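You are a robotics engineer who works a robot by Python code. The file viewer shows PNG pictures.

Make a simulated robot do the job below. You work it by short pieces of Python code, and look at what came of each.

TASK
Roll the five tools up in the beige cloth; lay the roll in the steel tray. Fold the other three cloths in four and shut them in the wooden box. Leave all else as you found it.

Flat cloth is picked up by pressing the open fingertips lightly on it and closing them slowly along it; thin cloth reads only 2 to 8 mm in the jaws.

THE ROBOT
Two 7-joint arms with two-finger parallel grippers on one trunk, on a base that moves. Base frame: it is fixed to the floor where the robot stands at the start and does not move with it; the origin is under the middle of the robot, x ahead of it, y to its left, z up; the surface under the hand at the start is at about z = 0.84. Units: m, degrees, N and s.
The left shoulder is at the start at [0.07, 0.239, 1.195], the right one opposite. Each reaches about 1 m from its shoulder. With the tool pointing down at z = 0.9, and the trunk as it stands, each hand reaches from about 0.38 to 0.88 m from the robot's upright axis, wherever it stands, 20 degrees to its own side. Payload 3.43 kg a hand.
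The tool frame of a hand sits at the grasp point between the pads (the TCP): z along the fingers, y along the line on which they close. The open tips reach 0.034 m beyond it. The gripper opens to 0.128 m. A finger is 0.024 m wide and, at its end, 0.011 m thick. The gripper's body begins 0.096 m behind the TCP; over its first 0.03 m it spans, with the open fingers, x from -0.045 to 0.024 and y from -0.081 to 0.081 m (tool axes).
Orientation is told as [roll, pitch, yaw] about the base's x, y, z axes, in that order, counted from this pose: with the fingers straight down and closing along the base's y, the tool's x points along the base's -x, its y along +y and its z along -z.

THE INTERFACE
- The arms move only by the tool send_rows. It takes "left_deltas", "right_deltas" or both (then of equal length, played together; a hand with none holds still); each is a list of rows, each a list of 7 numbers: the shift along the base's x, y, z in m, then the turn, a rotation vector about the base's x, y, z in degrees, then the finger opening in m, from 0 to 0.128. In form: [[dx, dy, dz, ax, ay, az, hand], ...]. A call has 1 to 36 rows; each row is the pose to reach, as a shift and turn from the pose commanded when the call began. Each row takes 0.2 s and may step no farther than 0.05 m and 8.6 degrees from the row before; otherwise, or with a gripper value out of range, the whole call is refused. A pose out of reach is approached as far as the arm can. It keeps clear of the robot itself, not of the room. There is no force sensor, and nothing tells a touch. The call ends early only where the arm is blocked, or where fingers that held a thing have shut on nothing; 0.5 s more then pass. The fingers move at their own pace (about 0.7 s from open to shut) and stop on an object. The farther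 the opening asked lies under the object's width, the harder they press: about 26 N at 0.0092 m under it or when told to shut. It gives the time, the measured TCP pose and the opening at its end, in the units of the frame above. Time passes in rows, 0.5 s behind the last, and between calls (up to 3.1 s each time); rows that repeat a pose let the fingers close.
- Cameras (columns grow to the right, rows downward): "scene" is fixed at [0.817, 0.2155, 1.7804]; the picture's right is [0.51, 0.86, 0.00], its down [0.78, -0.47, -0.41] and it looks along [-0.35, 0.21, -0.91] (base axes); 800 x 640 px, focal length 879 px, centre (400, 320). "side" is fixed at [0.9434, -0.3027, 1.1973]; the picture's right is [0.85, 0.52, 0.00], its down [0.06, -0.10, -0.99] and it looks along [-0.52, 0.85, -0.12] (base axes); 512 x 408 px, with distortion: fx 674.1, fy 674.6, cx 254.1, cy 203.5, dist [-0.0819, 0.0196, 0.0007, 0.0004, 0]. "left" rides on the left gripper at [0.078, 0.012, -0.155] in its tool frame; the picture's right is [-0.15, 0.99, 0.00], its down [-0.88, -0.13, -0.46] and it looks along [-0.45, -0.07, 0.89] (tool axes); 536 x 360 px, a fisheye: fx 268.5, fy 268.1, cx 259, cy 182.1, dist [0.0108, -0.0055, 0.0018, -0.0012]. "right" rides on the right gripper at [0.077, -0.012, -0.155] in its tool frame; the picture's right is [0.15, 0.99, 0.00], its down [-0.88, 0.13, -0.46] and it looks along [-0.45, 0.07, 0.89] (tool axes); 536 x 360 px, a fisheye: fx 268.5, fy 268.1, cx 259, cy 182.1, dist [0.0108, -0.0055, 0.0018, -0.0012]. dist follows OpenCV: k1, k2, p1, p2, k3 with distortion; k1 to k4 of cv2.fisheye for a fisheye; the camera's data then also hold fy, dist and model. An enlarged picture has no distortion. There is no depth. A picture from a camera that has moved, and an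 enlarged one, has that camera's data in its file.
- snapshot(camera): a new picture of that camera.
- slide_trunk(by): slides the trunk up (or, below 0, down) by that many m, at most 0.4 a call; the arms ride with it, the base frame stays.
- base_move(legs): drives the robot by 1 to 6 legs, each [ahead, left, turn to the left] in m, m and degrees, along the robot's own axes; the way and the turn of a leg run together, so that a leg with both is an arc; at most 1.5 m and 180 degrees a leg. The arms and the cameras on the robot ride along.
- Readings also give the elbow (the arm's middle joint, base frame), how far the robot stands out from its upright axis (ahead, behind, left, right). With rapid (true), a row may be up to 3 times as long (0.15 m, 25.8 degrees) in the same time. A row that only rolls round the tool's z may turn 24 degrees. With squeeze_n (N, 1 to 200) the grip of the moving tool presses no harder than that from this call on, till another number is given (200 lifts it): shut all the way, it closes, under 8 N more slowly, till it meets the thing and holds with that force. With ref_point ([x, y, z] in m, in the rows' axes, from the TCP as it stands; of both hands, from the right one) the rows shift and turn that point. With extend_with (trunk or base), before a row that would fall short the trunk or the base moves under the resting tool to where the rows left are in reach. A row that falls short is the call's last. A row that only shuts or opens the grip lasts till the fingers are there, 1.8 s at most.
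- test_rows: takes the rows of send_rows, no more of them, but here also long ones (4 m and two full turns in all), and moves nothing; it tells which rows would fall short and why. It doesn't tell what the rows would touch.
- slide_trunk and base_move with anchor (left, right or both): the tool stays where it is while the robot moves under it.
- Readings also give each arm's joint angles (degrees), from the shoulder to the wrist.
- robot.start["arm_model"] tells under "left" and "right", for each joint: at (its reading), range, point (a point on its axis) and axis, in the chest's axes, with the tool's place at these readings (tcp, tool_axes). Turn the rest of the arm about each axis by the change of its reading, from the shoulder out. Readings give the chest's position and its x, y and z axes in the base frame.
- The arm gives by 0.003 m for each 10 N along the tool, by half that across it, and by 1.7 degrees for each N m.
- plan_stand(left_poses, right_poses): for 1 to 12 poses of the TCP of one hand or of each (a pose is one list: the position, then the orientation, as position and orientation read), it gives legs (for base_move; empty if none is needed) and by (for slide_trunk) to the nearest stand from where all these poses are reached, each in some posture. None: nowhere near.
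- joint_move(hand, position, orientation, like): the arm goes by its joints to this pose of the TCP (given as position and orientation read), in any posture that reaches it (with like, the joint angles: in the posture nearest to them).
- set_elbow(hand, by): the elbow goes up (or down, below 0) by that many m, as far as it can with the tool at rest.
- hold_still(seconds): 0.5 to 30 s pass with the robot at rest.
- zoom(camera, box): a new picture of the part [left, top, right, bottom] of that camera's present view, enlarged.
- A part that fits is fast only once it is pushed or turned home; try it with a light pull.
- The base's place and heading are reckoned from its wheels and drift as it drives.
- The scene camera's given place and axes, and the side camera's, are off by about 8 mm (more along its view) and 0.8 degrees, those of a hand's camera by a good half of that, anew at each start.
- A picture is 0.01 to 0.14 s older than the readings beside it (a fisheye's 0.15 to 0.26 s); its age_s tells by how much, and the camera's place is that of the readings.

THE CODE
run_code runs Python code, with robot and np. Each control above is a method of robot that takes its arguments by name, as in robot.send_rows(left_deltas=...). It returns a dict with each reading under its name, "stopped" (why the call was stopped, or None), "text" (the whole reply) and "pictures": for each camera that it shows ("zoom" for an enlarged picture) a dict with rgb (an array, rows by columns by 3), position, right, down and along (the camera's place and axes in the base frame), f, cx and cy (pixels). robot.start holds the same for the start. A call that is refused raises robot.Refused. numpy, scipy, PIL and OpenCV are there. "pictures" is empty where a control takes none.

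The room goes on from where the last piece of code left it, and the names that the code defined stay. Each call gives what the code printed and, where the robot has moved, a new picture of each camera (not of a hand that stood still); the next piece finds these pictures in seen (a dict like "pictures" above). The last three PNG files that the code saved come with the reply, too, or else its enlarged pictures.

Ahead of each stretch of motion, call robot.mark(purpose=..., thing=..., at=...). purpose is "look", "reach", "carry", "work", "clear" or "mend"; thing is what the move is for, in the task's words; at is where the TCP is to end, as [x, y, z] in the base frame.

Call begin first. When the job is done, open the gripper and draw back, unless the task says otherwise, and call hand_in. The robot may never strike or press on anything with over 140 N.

Request:
begin()

```text
The code runs in /workdir/runs/start0.
t: 0.0
left_position: [0.4701, 0.5647, 1.1798]
left_orientation: [0.0, 0.1, 0.0]
left_opening: 0.128
left_joint angles: [-8.9, 117.3, 16.2, 97.6, 117.4, -91.9, 14.2]
left_elbow: [0.133, 0.616, 1.392]
right_position: [0.598, 0.0724, 1.1033]
right_orientation: [0.0, 0.1, 0.0]
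right_opening: 0.128
right_joint angles: [103.8, 5.5, -87.1, 81.4, -77.1, 96.0, -103.1]
right_elbow: [0.487, -0.248, 1.299]
trunk travel left (down, up): [-0.675, 0.265]
robot x, y, heading: [-0.0006, -0.0012, 0.0]
stands out: [0.64, 0.3, 0.7, 0.31]
chest position: [0.0044, 0.0026, 1.1944]
chest axes: [[1.0, 0.0, -0.0036], [0.0, 1.0, -0.0022], [0.0036, 0.0022, 1.0]]
at 0 s; pictures: scene, right, left, side
```

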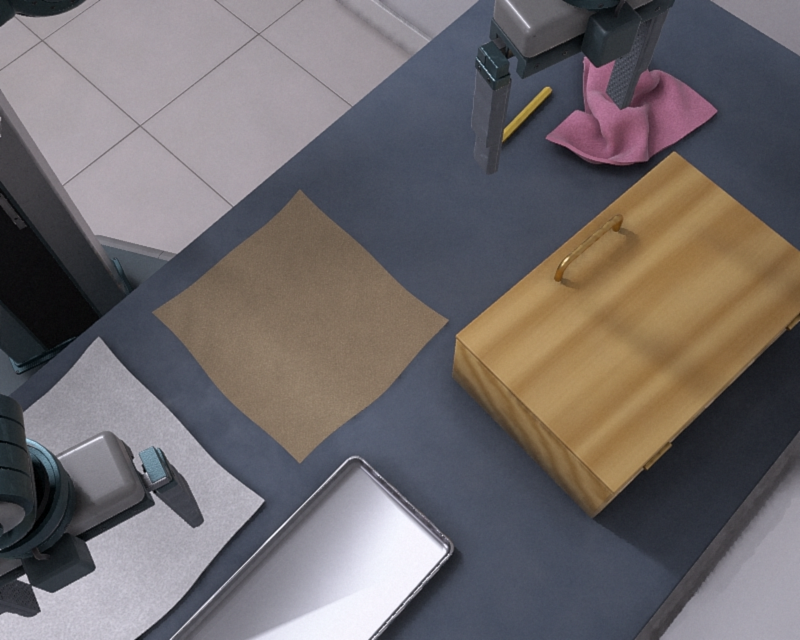

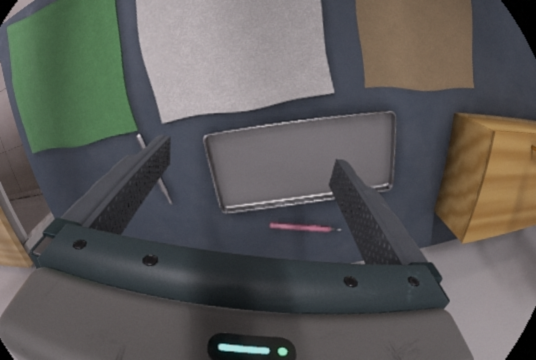

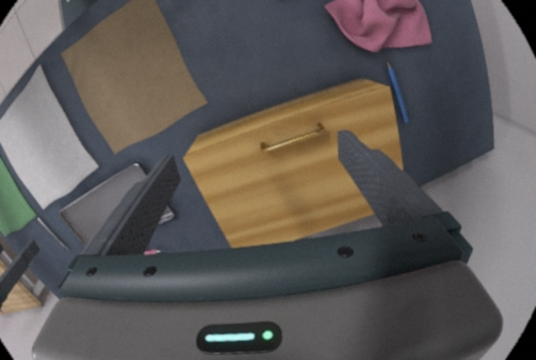

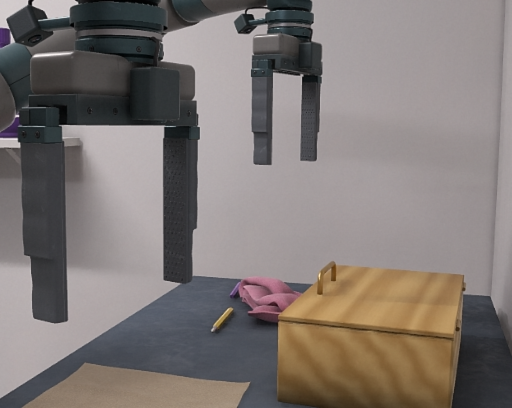

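```python
import json, os
print(robot.start.keys())
for k,v in robot.start.items():
    if k not in ('pictures','text'): print(k, v)
for c,p in robot.start['pictures'].items():
    print(c, {k:(v if k!='rgb' else v.shape) for k,v in p.items()})
print([m for m in dir(robot) if not m.startswith('_')])
print(os.getcwd(), os.listdir('.'))
from PIL import Image
for c in ['right','left']:
    Image.fromarray(robot.start['pictures'][c]['rgb']).resize((1608,1080),Image.LANCZOS).save(f'{c}_big.png')
```

```text
dict_keys(['stopped', 'text', 't', 'left_position', 'left_orientation', 'left_opening', 'left_joint angles', 'left_elbow', 'right_position', 'right_orientation', 'right_opening', 'right_joint angles', 'right_elbow', 'trunk travel left (down, up)', 'robot x, y, heading', 'stands out', 'chest position', 'chest axes', 'pictures', 'arm_model'])
stopped None
t 0.0
left_position [0.4701, 0.5647, 1.1798]
left_orientation [0.0, 0.1, 0.0]
left_opening 0.128
left_joint angles [-8.9, 117.3, 16.2, 97.6, 117.4, -91.9, 14.2]
left_elbow [0.133, 0.616, 1.392]
right_position [0.598, 0.0724, 1.1033]
right_orientation [0.0, 0.1, 0.0]
right_opening 0.128
right_joint angles [103.8, 5.5, -87.1, 81.4, -77.1, 96.0, -103.1]
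right_elbow [0.487, -0.248, 1.299]
trunk travel left (down, up) [-0.675, 0.265]
robot x, y, heading [-0.0006, -0.0012, 0.0]
stands out [0.64, 0.3, 0.7, 0.31]
chest position [0.0044, 0.0026, 1.1944]
chest axes [[1.0, 0.0, -0.0036], [0.0, 1.0, -0.0022], [0.0036, 0.0022, 1.0]]
arm_model {'left': {'at': [-8.88, 117.3, 16.2, 97.63, 117.42, -91.95, 14.19], 'range': [[-66.0, 170.0], [-23.0, 147.0], [-147.0, 147.0], [2.0, 144.0], [-164.0, 164.0], [-115.0, 115.0], [-172.0, 172.0]], 'point': [[0.0656, 0.1607, 0.001], [0.0656, 0.2368, 0.0011], [0.0745, 0.3509, 0.0597], [0.1275, 0.6129, 0.1995], [0.2384, 0.6146, 0.2188], [0.4601, 0.5586, 0.2276], [0.4604, 0.5588, 0.1726]], 'axis': [[0.0, -1.0, -0.0022], [0.9886, 0.0003, -0.1508], [-0.0692, -0.8876, -0.4554], [0.1471, 0.4424, -0.8847], [-0.9688, 0.2449, -0.0386], [-0.2449, -0.9695, -0.0051], [-0.0057, -0.0038, 1.0]], 'slides': [False, False, False, False, False, False, False], 'tcp': [0.4614, 0.5595, -0.0084], 'tool_axes': [[-1.0, -0.0002, -0.0057], [-0.0002, 1.0, 0.0038], [0.0057, 0.0038, -1.0]]}, 'right': {'at': [103.77, 5.55, -87.09, 81.38, -77.1, 96.03, -103.15], 'range': [[-66.0, 170.0], [-23.0, 147.0], [-147.0, 147.0], [2.0, 144.0], [-164.0, 164.0], [-115.0, 115.0], [-172.0, 172.0]], 'point': [[0.0656, -0.1659, 0.0002], [0.0657, -0.2421, 0.0001], [0.1898, -0.2546, 0.0309], [0.4821, -0.2513, 0.1054], [0.5371, -0.155, 0.1247], [0.5887, 0.0666, 0.1499], [0.589, 0.0668, 0.0949]], 'axis': [[0.0, -1.0, -0.0022], [0.2416, 0.0021, -0.9704], [0.9658, -0.0972, 0.2403], [-0.2461, -0.0528, 0.9678], [0.2253, 0.9681, 0.11], [-0.9739, 0.2271, -0.0045], [0.0055, 0.0039, -1.0]], 'slides': [False, False, False, False, False, False, False], 'tcp': [0.59, 0.0675, -0.0861], 'tool_axes': [[-1.0, -0.0004, -0.0055], [-0.0004, 1.0, 0.0039], [0.0055, 0.0039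, -1.0]]}}
scene {'position': array([0.817 , 0.2155, 1.7804]), 'right': array([0.512, 0.859, 0.   ]), 'down': array([ 0.7846, -0.4676, -0.4071]), 'along': array([-0.3497,  0.2084, -0.9134]), 'f': 879.2, 'cx': 400.0, 'cy': 320.0, 'age_s': 0.077, 'rgb': (640, 800, 3)}
right {'position': array([0.5207, 0.0611, 1.2578]), 'right': array([-0.1458,  0.9893,  0.0029]), 'down': array([0.8816, 0.1287, 0.4541]), 'along': array([ 0.4488,  0.0688, -0.8909]), 'f': 268.5, 'cx': 259.0, 'cy': 182.1, 'fy': 268.1, 'dist': array([ 0.0108, -0.0055,  0.0018, -0.0012]), 'model': 'fisheye', 'age_s': 0.238, 'rgb': (360, 536, 3)}
left {'position': array([0.3935, 0.5759, 1.3354]), 'right': array([0.147 , 0.9891, 0.0022]), 'down': array([ 0.8815, -0.132 ,  0.4535]), 'along': array([ 0.4488, -0.0647, -0.8913]), 'f': 268.5, 'cx': 259.0, 'cy': 182.1, 'fy': 268.1, 'dist': array([ 0.0108, -0.0055,  0.0018, -0.0012]), 'model': 'fisheye', 'age_s': 0.216, 'rgb': (360, 536, 3)}
side {'position': array([ 0.9434, -0.3027,  1.1973]), 'right': array([0.8548, 0.519 , 0.    ]), 'down': array([ 0.0613, -0.1009, -0.993 ]), 'along': array([-0.5154,  0.8488, -0.1181]), 'f': 674.1, 'cx': 254.1, 'cy': 203.5, 'fy': 674.6, 'dist': array([-0.0819,  0.0196,  0.0007,  0.0004,  0.    ]), 'model': 'radial', 'age_s': 0.091, 'rgb': (408, 512, 3)}
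['Refused', 'start']
/workdir/runs/start0 ['now.json', '.link', '.new', '.mark', '.shown', 'printed.txt', 'pics']
at 0 s; pictures: right_big.png, left_big.png
```

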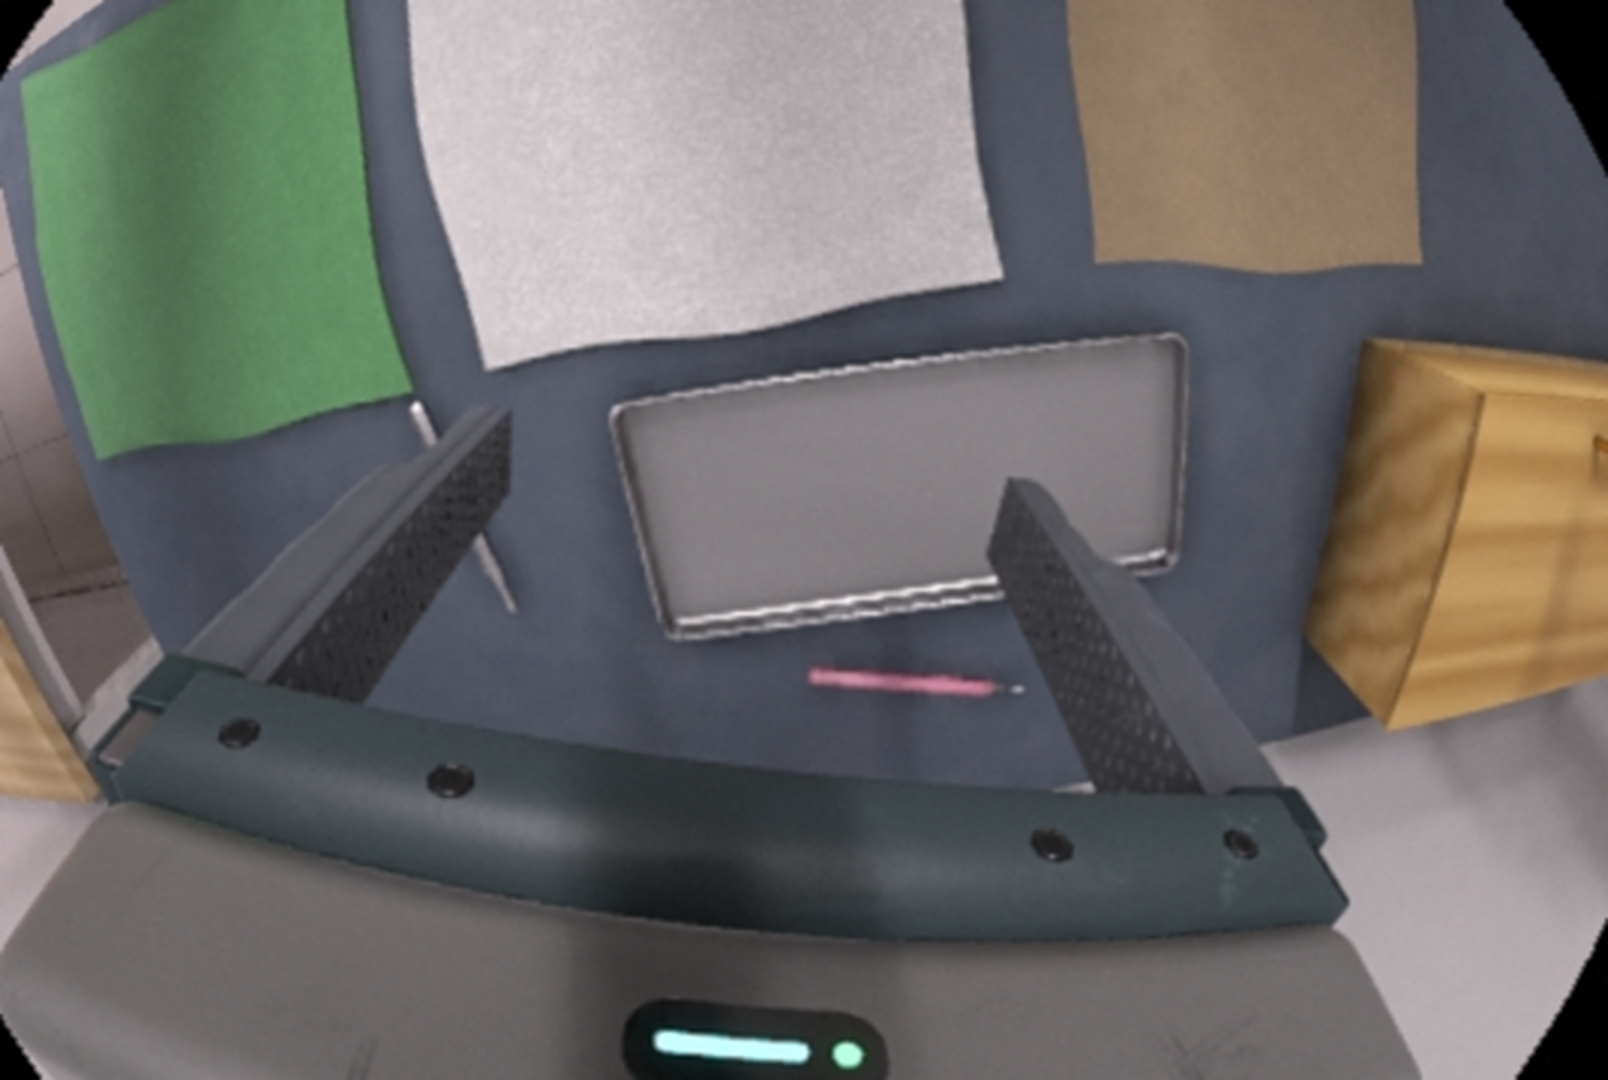

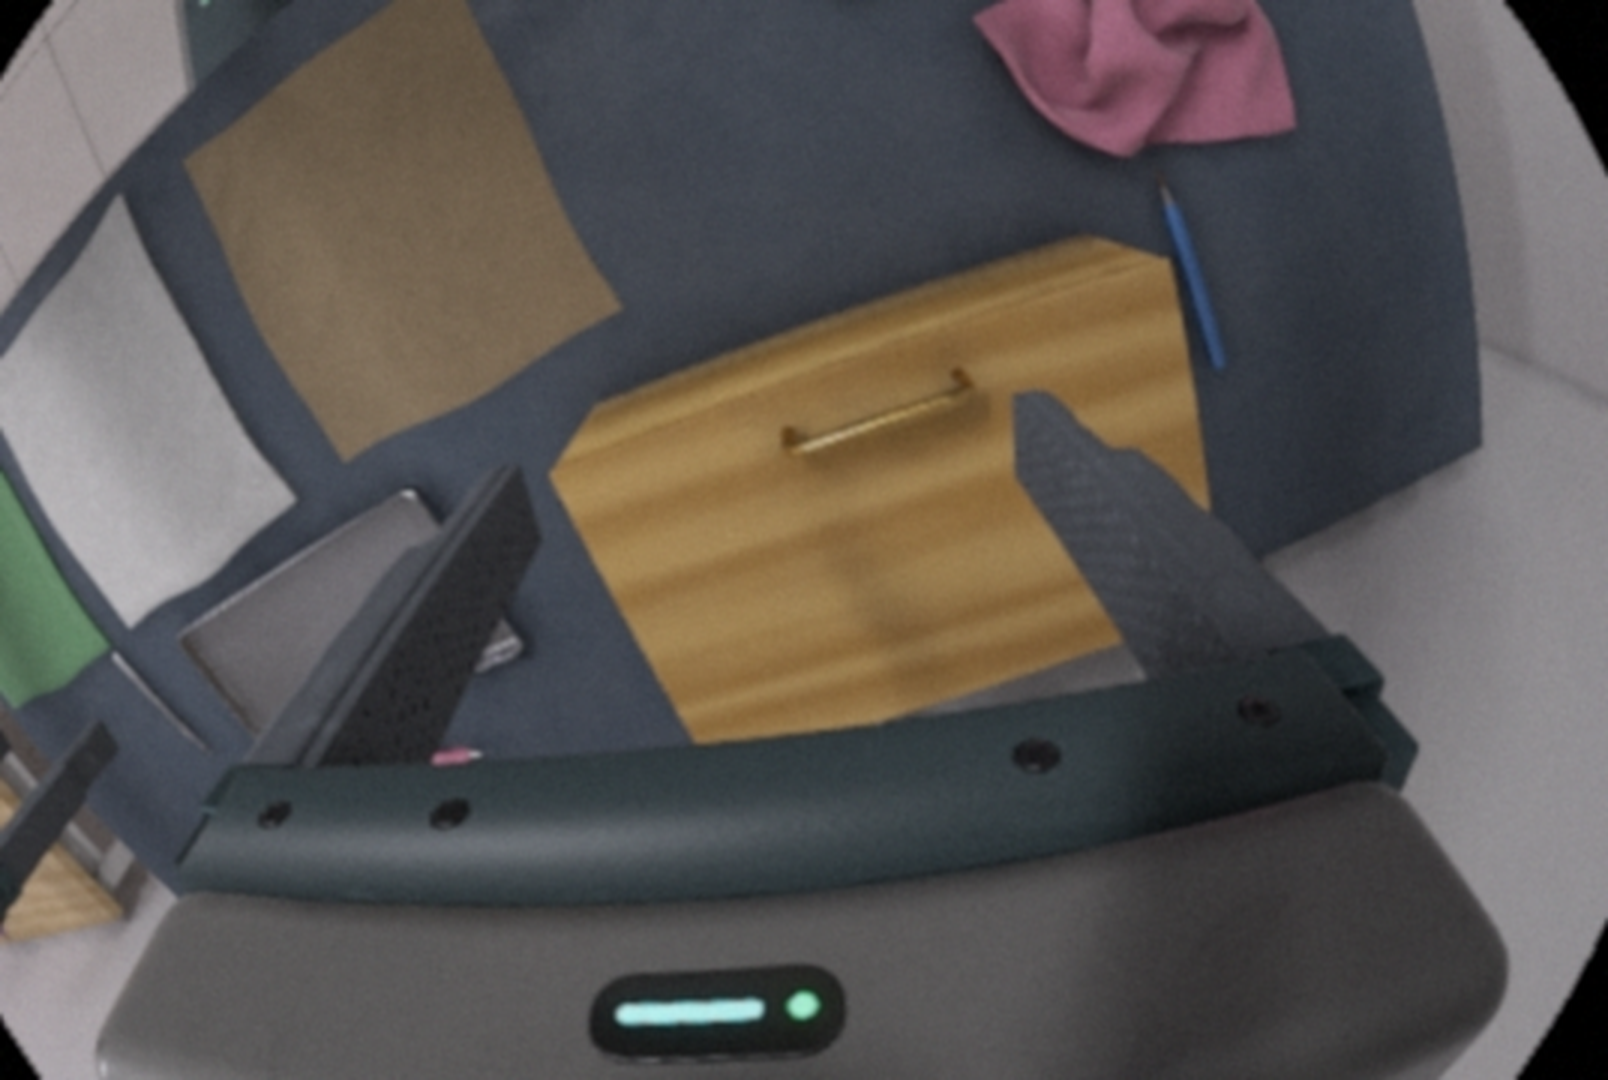

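```python
import cv2, numpy as np
from PIL import Image
from scipy.spatial.transform import Rotation as Rot
np.set_printoptions(precision=4, suppress=True)
def proj(p, P):
    P=np.asarray(P,float); sh=P.shape[:-1]; P=P.reshape(-1,3)
    d=P-np.array(p['position']); X=d@np.array(p['right']); Y=d@np.array(p['down']); Z=d@np.array(p['along'])
    fx=p['f']; fy=p.get('fy',fx); m=p.get('model')
    if m=='fisheye':
        r=np.hypot(X,Y); th=np.arctan2(r,Z); k=p['dist']
        td=th*(1+k[0]*th**2+k[1]*th**4+k[2]*th**6+k[3]*th**8)
        u=fx*td*X/np.maximum(r,1e-9)+p['cx']; v=fy*td*Y/np.maximum(r,1e-9)+p['cy']
        u[th>1.4]=-1e4
    else:
        x=X/Z;y=Y/Z
        if m=='radial':
            k1,k2,p1,p2,k3=p['dist']; r2=x*x+y*y; g=1+k1*r2+k2*r2**2+k3*r2**3
            x,y=x*g+2*p1*x*y+p2*(r2+2*x*x), y*g+p1*(r2+2*y*y)+2*p2*x*y
        u=fx*x+p['cx']; v=fy*y+p['cy']; u[Z<=0]=-1e4
    return np.stack([u,v],-1).reshape(sh+(2,))
def ray(p,u,v):
    fx=p['f']; fy=p.get('fy',fx); m=p.get('model')
    K=np.array([[fx,0,p['cx']],[0,fy,p['cy']],[0,0,1.]])
    if m=='fisheye':
        x=(u-p['cx'])/fx; y=(v-p['cy'])/fy; td=np.hypot(x,y); th=td; k=p['dist']
        for _ in range(20): th=td/(1+k[0]*th**2+k[1]*th**4+k[2]*th**6+k[3]*th**8)
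        s=np.sin(th)/max(td,1e-9); c=np.array([x*s,y*s,np.cos(th)])
    elif m=='radial':
        x,y=cv2.undistortPoints(np.array([[[u,v]]],float),K,np.array(p['dist']))[0,0]; c=np.array([x,y,1])
    else: c=np.array([(u-p['cx'])/fx,(v-p['cy'])/fy,1])
    d=c[0]*np.array(p['right'])+c[1]*np.array(p['down'])+c[2]*np.array(p['along'])
    return np.array(p['position']), d/np.linalg.norm(d)
def onz(p,u,v,z=0.84):
    o,d=ray(p,u,v); return o+d*(z-o[2])/d[2]
def tri(*obs):
    A=np.zeros((3,3));b=np.zeros(3);R=[]
    for p,u,v in obs:
        o,d=ray(p,u,v); M=np.eye(3)-np.outer(d,d); A+=M;b+=M@o;R.append((o,M))
    X=np.linalg.solve(A,b); return X,[round(float(np.linalg.norm(M@(X-o))),4) for o,M in R]
def ortho(p,xr=(0.2,1.0),yr=(-0.7,1.1),z=0.84,res=0.001,grid=0.1,name=None,pts=None):
    # picture: up = +x, left = +y
    xs=np.arange(xr[1],xr[0],-res); ys=np.arange(yr[1],yr[0],-res)
    Y,X=np.meshgrid(ys,xs); uv=proj(p,np.stack([X,Y,np.full_like(X,z)],-1)).astype(np.float32)
    im=cv2.remap(np.ascontiguousarray(p['rgb']),uv[...,0],uv[...,1],cv2.INTER_CUBIC)
    if grid:
        ov=im.copy()
        for x in np.arange(np.ceil(xr[0]/grid)*grid,xr[1],grid):
            r=int(round((xr[1]-x)/res)); cv2.line(ov,(0,r),(im.shape[1],r),(255,255,0),1)
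        for y in np.arange(np.ceil(yr[0]/grid)*grid,yr[1],grid):
            c=int(round((yr[1]-y)/res)); cv2.line(ov,(c,0),(c,im.shape[0]),(255,255,0),1)
        im=cv2.addWeighted(ov,0.3,im,0.7,0)
        for x in np.arange(np.ceil(xr[0]/grid)*grid,xr[1],grid):
            r=int(round((xr[1]-x)/res)); cv2.putText(im,f'{x:.2f}',(2,r-2),0,0.42,(255,255,0),1)
        for y in np.arange(np.ceil(yr[0]/grid)*grid,yr[1],grid):
            c=int(round((yr[1]-y)/res)); cv2.putText(im,f'{y:.2f}',(c+2,12),0,0.42,(255,255,0),1)
    if pts is not None:
        for q in pts: cv2.circle(im,(int(round((yr[1]-q[1])/res)),int(round((xr[1]-q[0])/res))),4,(255,0,0),1)
    if name: Image.fromarray(im).save(name)
    return im
S0=robot.start['pictures']
for c in ['scene','right','left']: ortho(S0[c],xr=(0.1,1.1),yr=(-0.7,1.2),res=0.0012,name=f'o_{c}.png')
```

```text
at 0 s; pictures: o_scene.png, o_right.png, o_left.png
```

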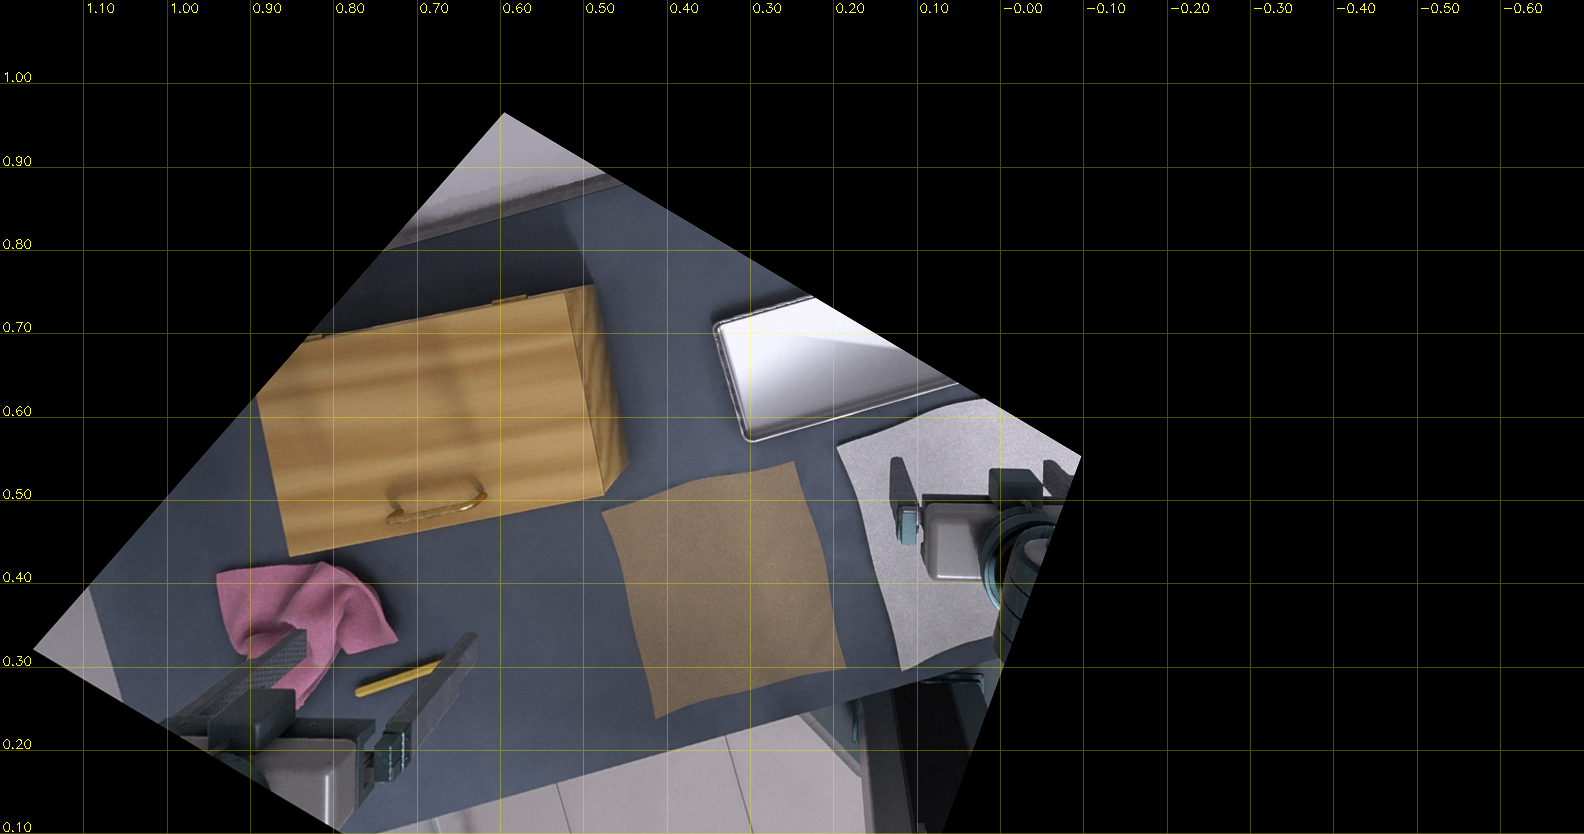

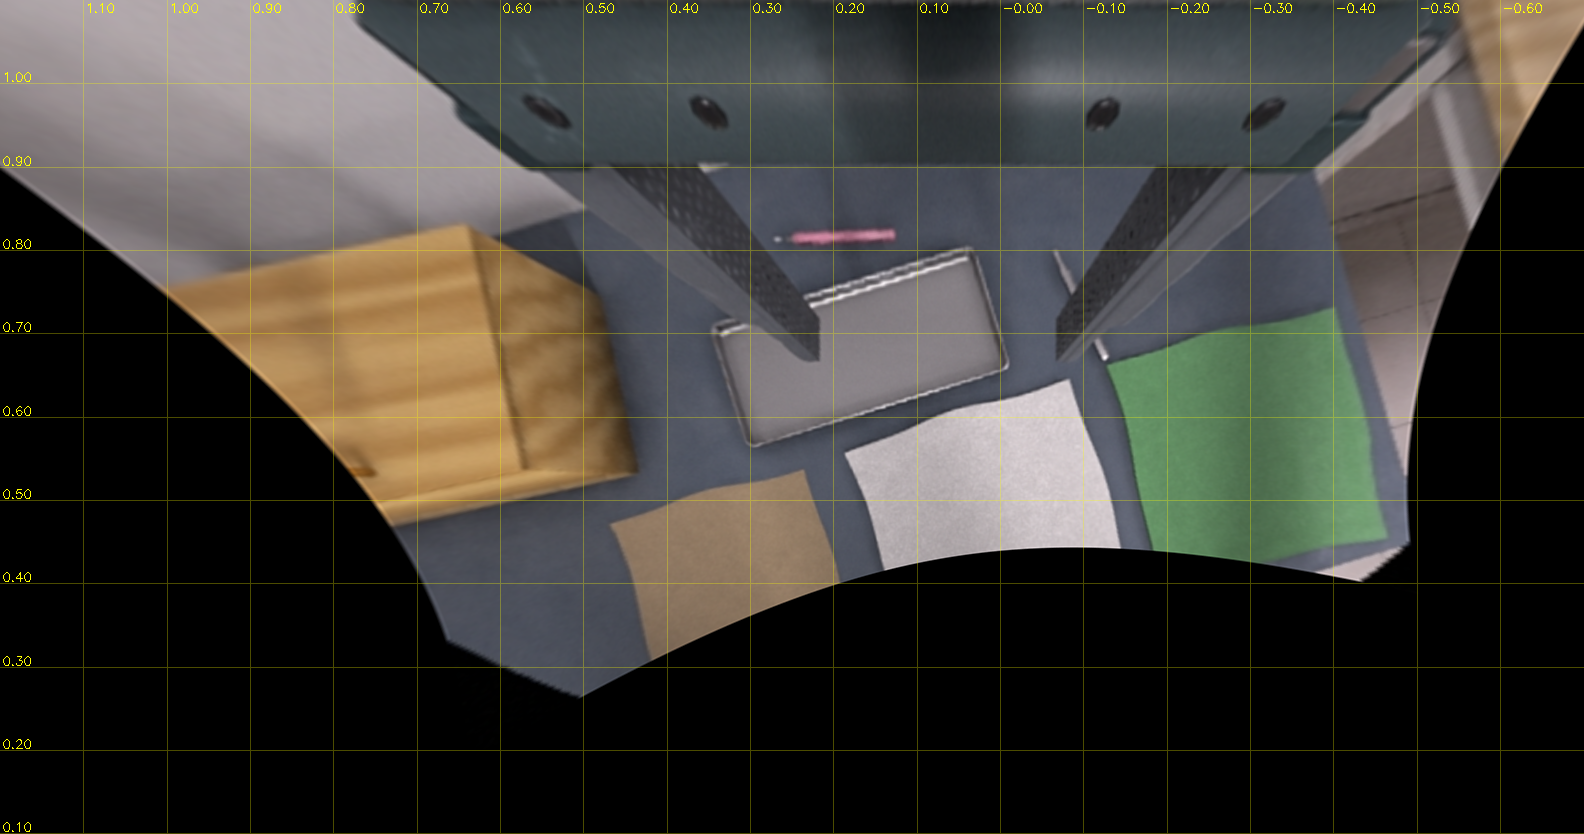

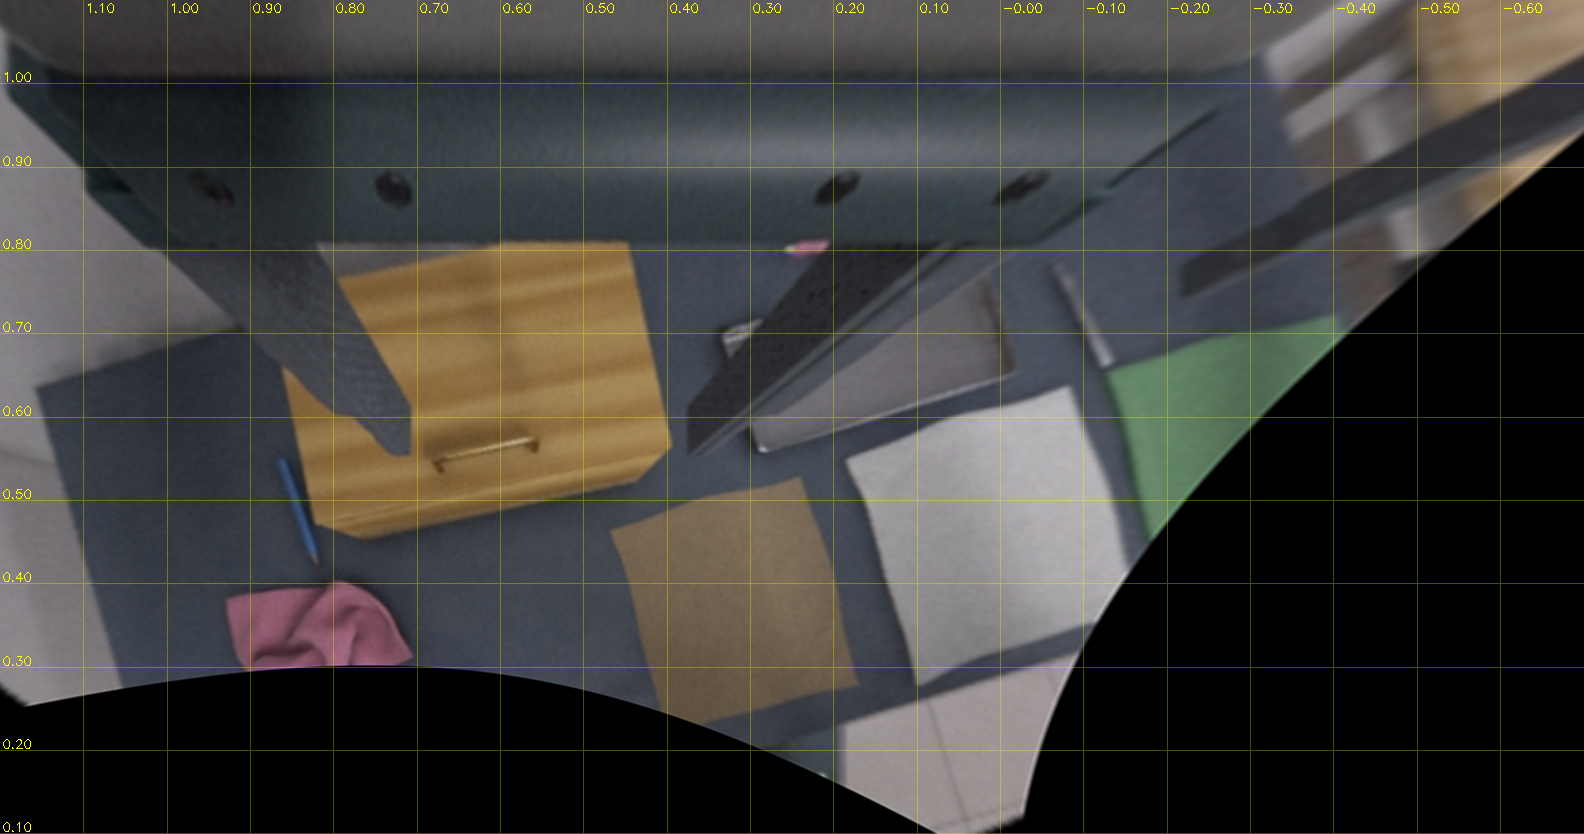

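```python
Z={}
def zoom(cam,box,name):
    r=robot.zoom(camera=cam,box=box); p=r['pictures']['zoom']; Z[name]=p
    Image.fromarray(p['rgb']).save(name+'.png'); return p
p=zoom('side',[190,250,330,350],'z1')
print({k:(v if k!='rgb' else v.shape) for k,v in p.items()})
zoom('scene',[470,0,770,240],'z2')
zoom('side',[260,230,490,408],'z3')
```

```text
{'position': array([ 0.9434, -0.3027,  1.1973]), 'right': array([0.8548, 0.519 , 0.    ]), 'down': array([ 0.0613, -0.1009, -0.993 ]), 'along': array([-0.5154,  0.8488, -0.1181]), 'f': 2455.0, 'cx': 234.4, 'cy': -147.6, 'age_s': 0.091, 'rgb': (410, 512, 3)}
at 0 s; pictures: z1.png, z2.png, z3.png
```

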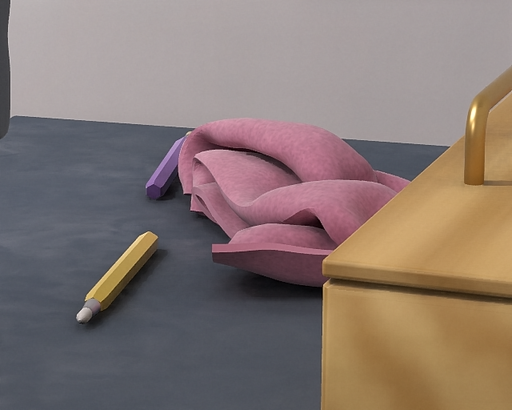

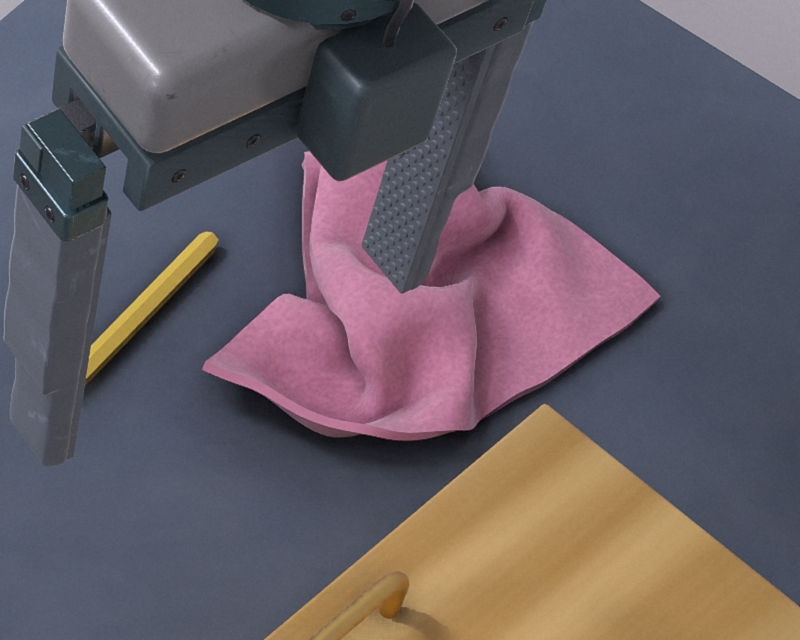

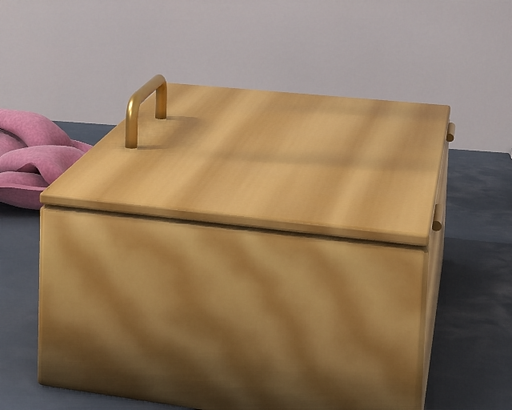

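```python
zoom('right',[110,110,230,220],'z1')
zoom('right',[240,190,370,260],'z2')
zoom('left',[320,0,470,140],'z3')
```

```text
at 0 s; pictures: z1.png, z2.png, z3.png
```

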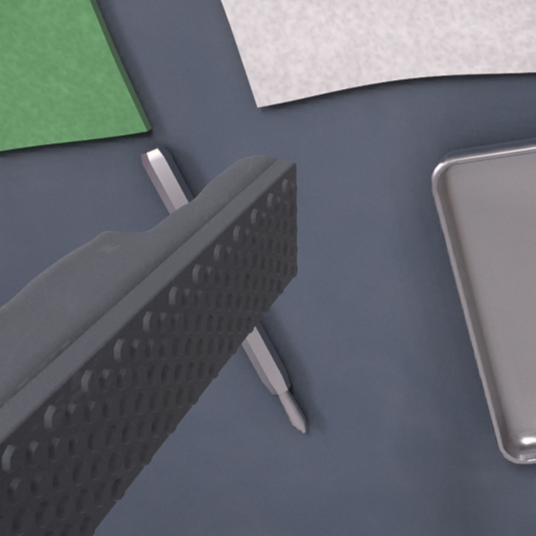

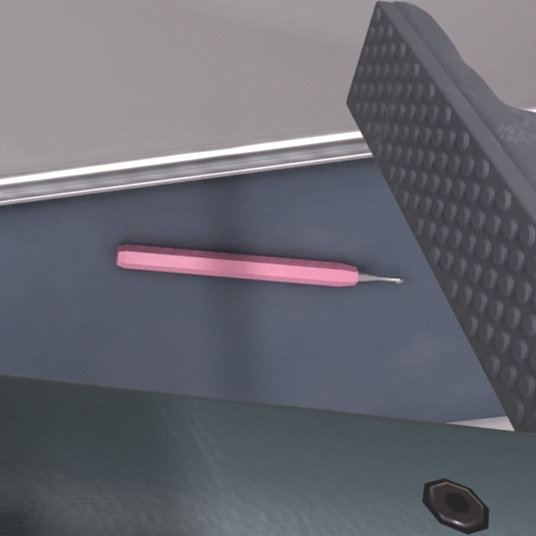

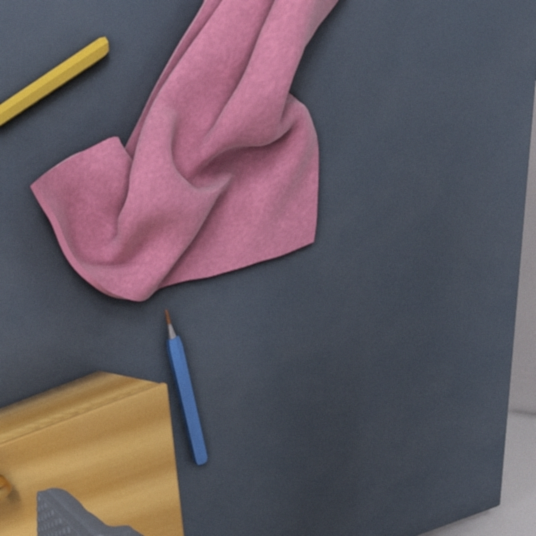

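```python
zoom('scene',[120,170,480,480],'z4')
zoom('side',[0,340,270,408],'z5')
zoom('scene',[0,320,480,640],'z6')
```

```text
at 0 s; pictures: z4.png, z5.png, z6.png
```

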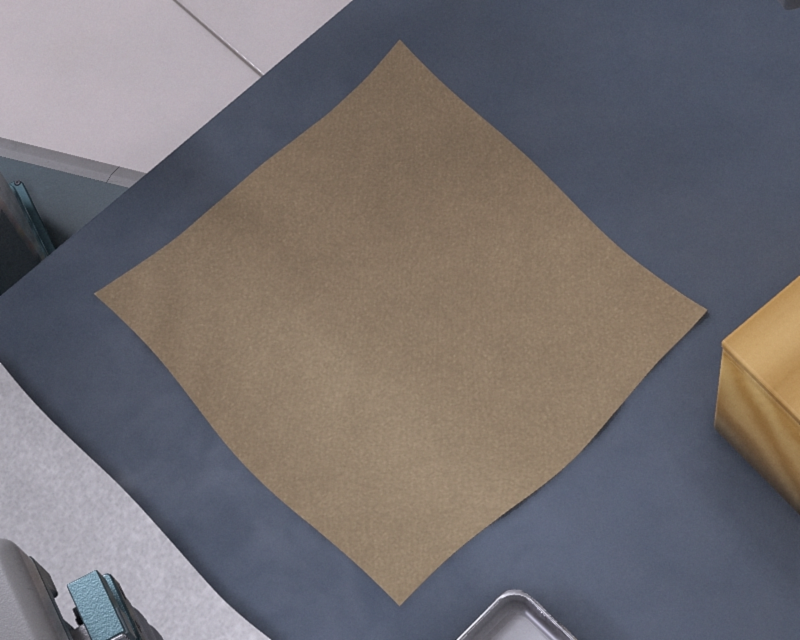

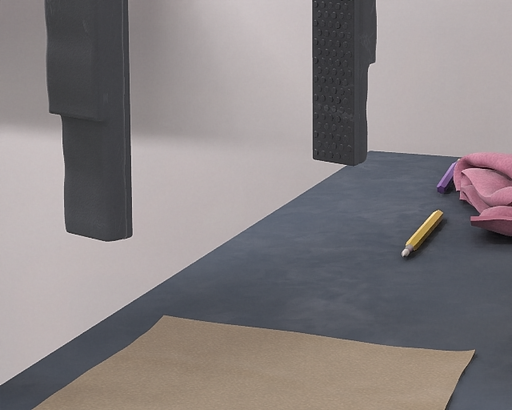

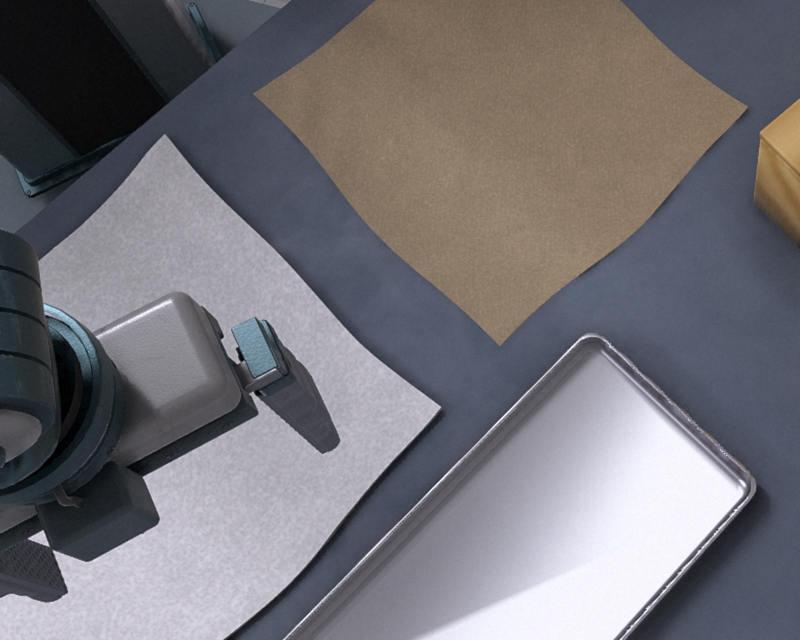

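```python
a=zoom('right',[0,0,260,160],'z1')
b=zoom('right',[120,0,400,130],'z2')
c=zoom('left',[290,0,470,60],'z3')
for q in (a,b,c): print({k:(v if k!='rgb' else v.shape) for k,v in q.items()})
```

```text
{'position': array([0.5207, 0.0611, 1.2578]), 'right': array([-0.1458,  0.9893,  0.0029]), 'down': array([0.8816, 0.1287, 0.4541]), 'along': array([ 0.4488,  0.0688, -0.8909]), 'f': 249.4, 'cx': 534.7, 'cy': 534.7, 'age_s': 0.238, 'rgb': (536, 536, 3)}
{'position': array([0.5207, 0.0611, 1.2578]), 'right': array([-0.1458,  0.9893,  0.0029]), 'down': array([0.8816, 0.1287, 0.4541]), 'along': array([ 0.4488,  0.0688, -0.8909]), 'f': 385.3, 'cx': 265.4, 'cy': 480.5, 'age_s': 0.238, 'rgb': (536, 536, 3)}
{'position': array([0.3935, 0.5759, 1.3354]), 'right': array([0.147 , 0.9891, 0.0022]), 'down': array([ 0.8815, -0.132 ,  0.4535]), 'along': array([ 0.4488, -0.0647, -0.8913]), 'f': 469.2, 'cx': -58.7, 'cy': 639.9, 'age_s': 0.216, 'rgb': (536, 536, 3)}
at 0 s; pictures: z1.png, z2.png, z3.png
```

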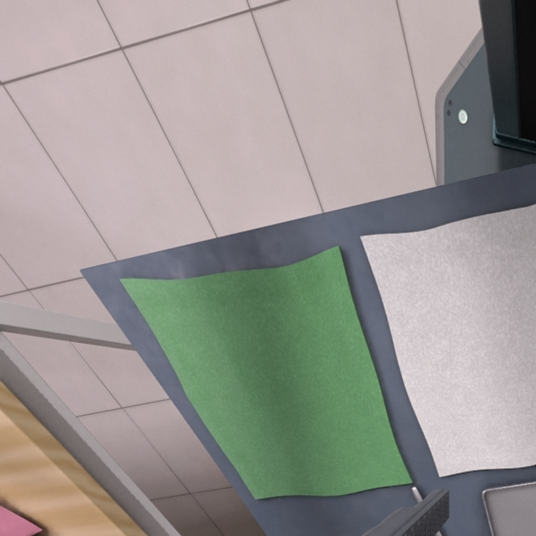

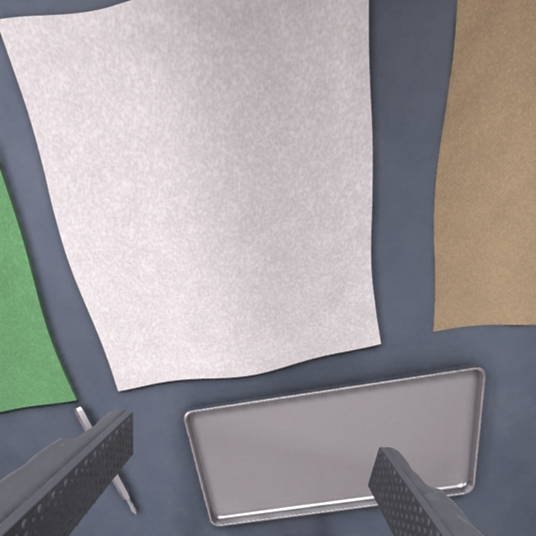

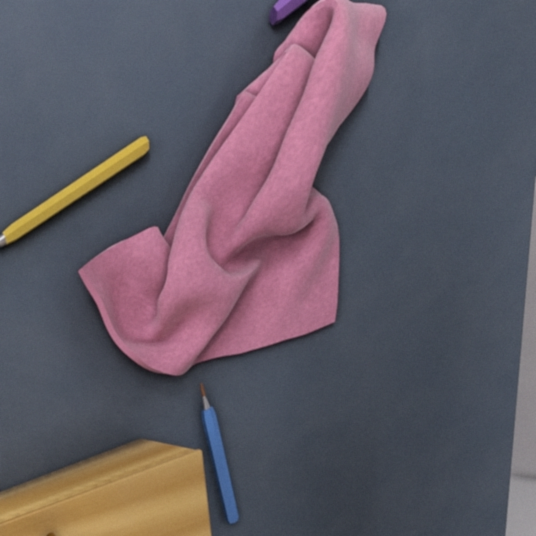

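```python
A1,A2,A3=a,b,c
d=zoom('left',[250,0,536,130],'z4')
TH=np.radians(15.0)
def T2B(u,v=None,z=None):
    if v is None:
        q=np.asarray(u,float); out=q.copy()
        out[...,0]=q[...,0]*np.cos(TH)-q[...,1]*np.sin(TH); out[...,1]=q[...,0]*np.sin(TH)+q[...,1]*np.cos(TH); return out
    return T2B([u,v] if z is None else [u,v,z])
def B2T(q):
    q=np.asarray(q,float); out=q.copy()
    out[...,0]=q[...,0]*np.cos(TH)+q[...,1]*np.sin(TH); out[...,1]=-q[...,0]*np.sin(TH)+q[...,1]*np.cos(TH); return out
def orthoT(p,xr=(0.2,1.1),yr=(-0.7,1.1),z=0.84,res=0.001,grid=0.1,name=None,pts=None):
    xs=np.arange(xr[1],xr[0],-res); ys=np.arange(yr[1],yr[0],-res)
    Y,X=np.meshgrid(ys,xs); G=T2B(np.stack([X,Y,np.full_like(X,z)],-1))
    ps=p if isinstance(p,list) else [p]; im=np.zeros(X.shape+(3,),np.uint8)
    for q in ps:
        uv=proj(q,G).astype(np.float32); h,w=q['rgb'].shape[:2]
        m=(uv[...,0]>0)&(uv[...,0]<w-1)&(uv[...,1]>0)&(uv[...,1]<h-1)
        i2=cv2.remap(np.ascontiguousarray(q['rgb']),uv[...,0],uv[...,1],cv2.INTER_CUBIC); im[m]=i2[m]
    if grid:
        ov=im.copy(); gx=np.arange(np.ceil(xr[0]/grid-1e-6)*grid,xr[1],grid); gy=np.arange(np.ceil(yr[0]/grid-1e-6)*grid,yr[1],grid)
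        for x in gx:
            r=int(round((xr[1]-x)/res)); cv2.line(ov,(0,r),(im.shape[1],r),(255,255,0),1)
        for y in gy:
            c=int(round((yr[1]-y)/res)); cv2.line(ov,(c,0),(c,im.shape[0]),(255,255,0),1)
        im=cv2.addWeighted(ov,0.25,im,0.75,0)
        for x in gx:
            r=int(round((xr[1]-x)/res)); cv2.putText(im,f'{x:.2f}',(2,r-2),0,0.42,(255,255,0),1)
        for y in gy:
            c=int(round((yr[1]-y)/res)); cv2.putText(im,f'{y:.2f}',(c+2,12),0,0.42,(255,255,0),1)
    if pts is not None:
        for q in pts: cv2.circle(im,(int(round((yr[1]-q[1])/res)),int(round((xr[1]-q[0])/res))),4,(255,0,0),1)
    if name: Image.fromarray(im).save(name)
    return im
orthoT([S0['right'],A1,A2],xr=(0.2,1.0),yr=(-0.7,0.5),res=0.0009,name='oR.png')
orthoT([S0['left'],d,A3],xr=(0.2,1.0),yr=(-0.1,1.1),res=0.0009,name='oL.png')
orthoT([S0['scene']],xr=(0.2,1.0),yr=(-0.1,1.1),res=0.0009,name='oS.png')
```

```text
at 0 s; pictures: oR.png, oL.png, oS.png
```

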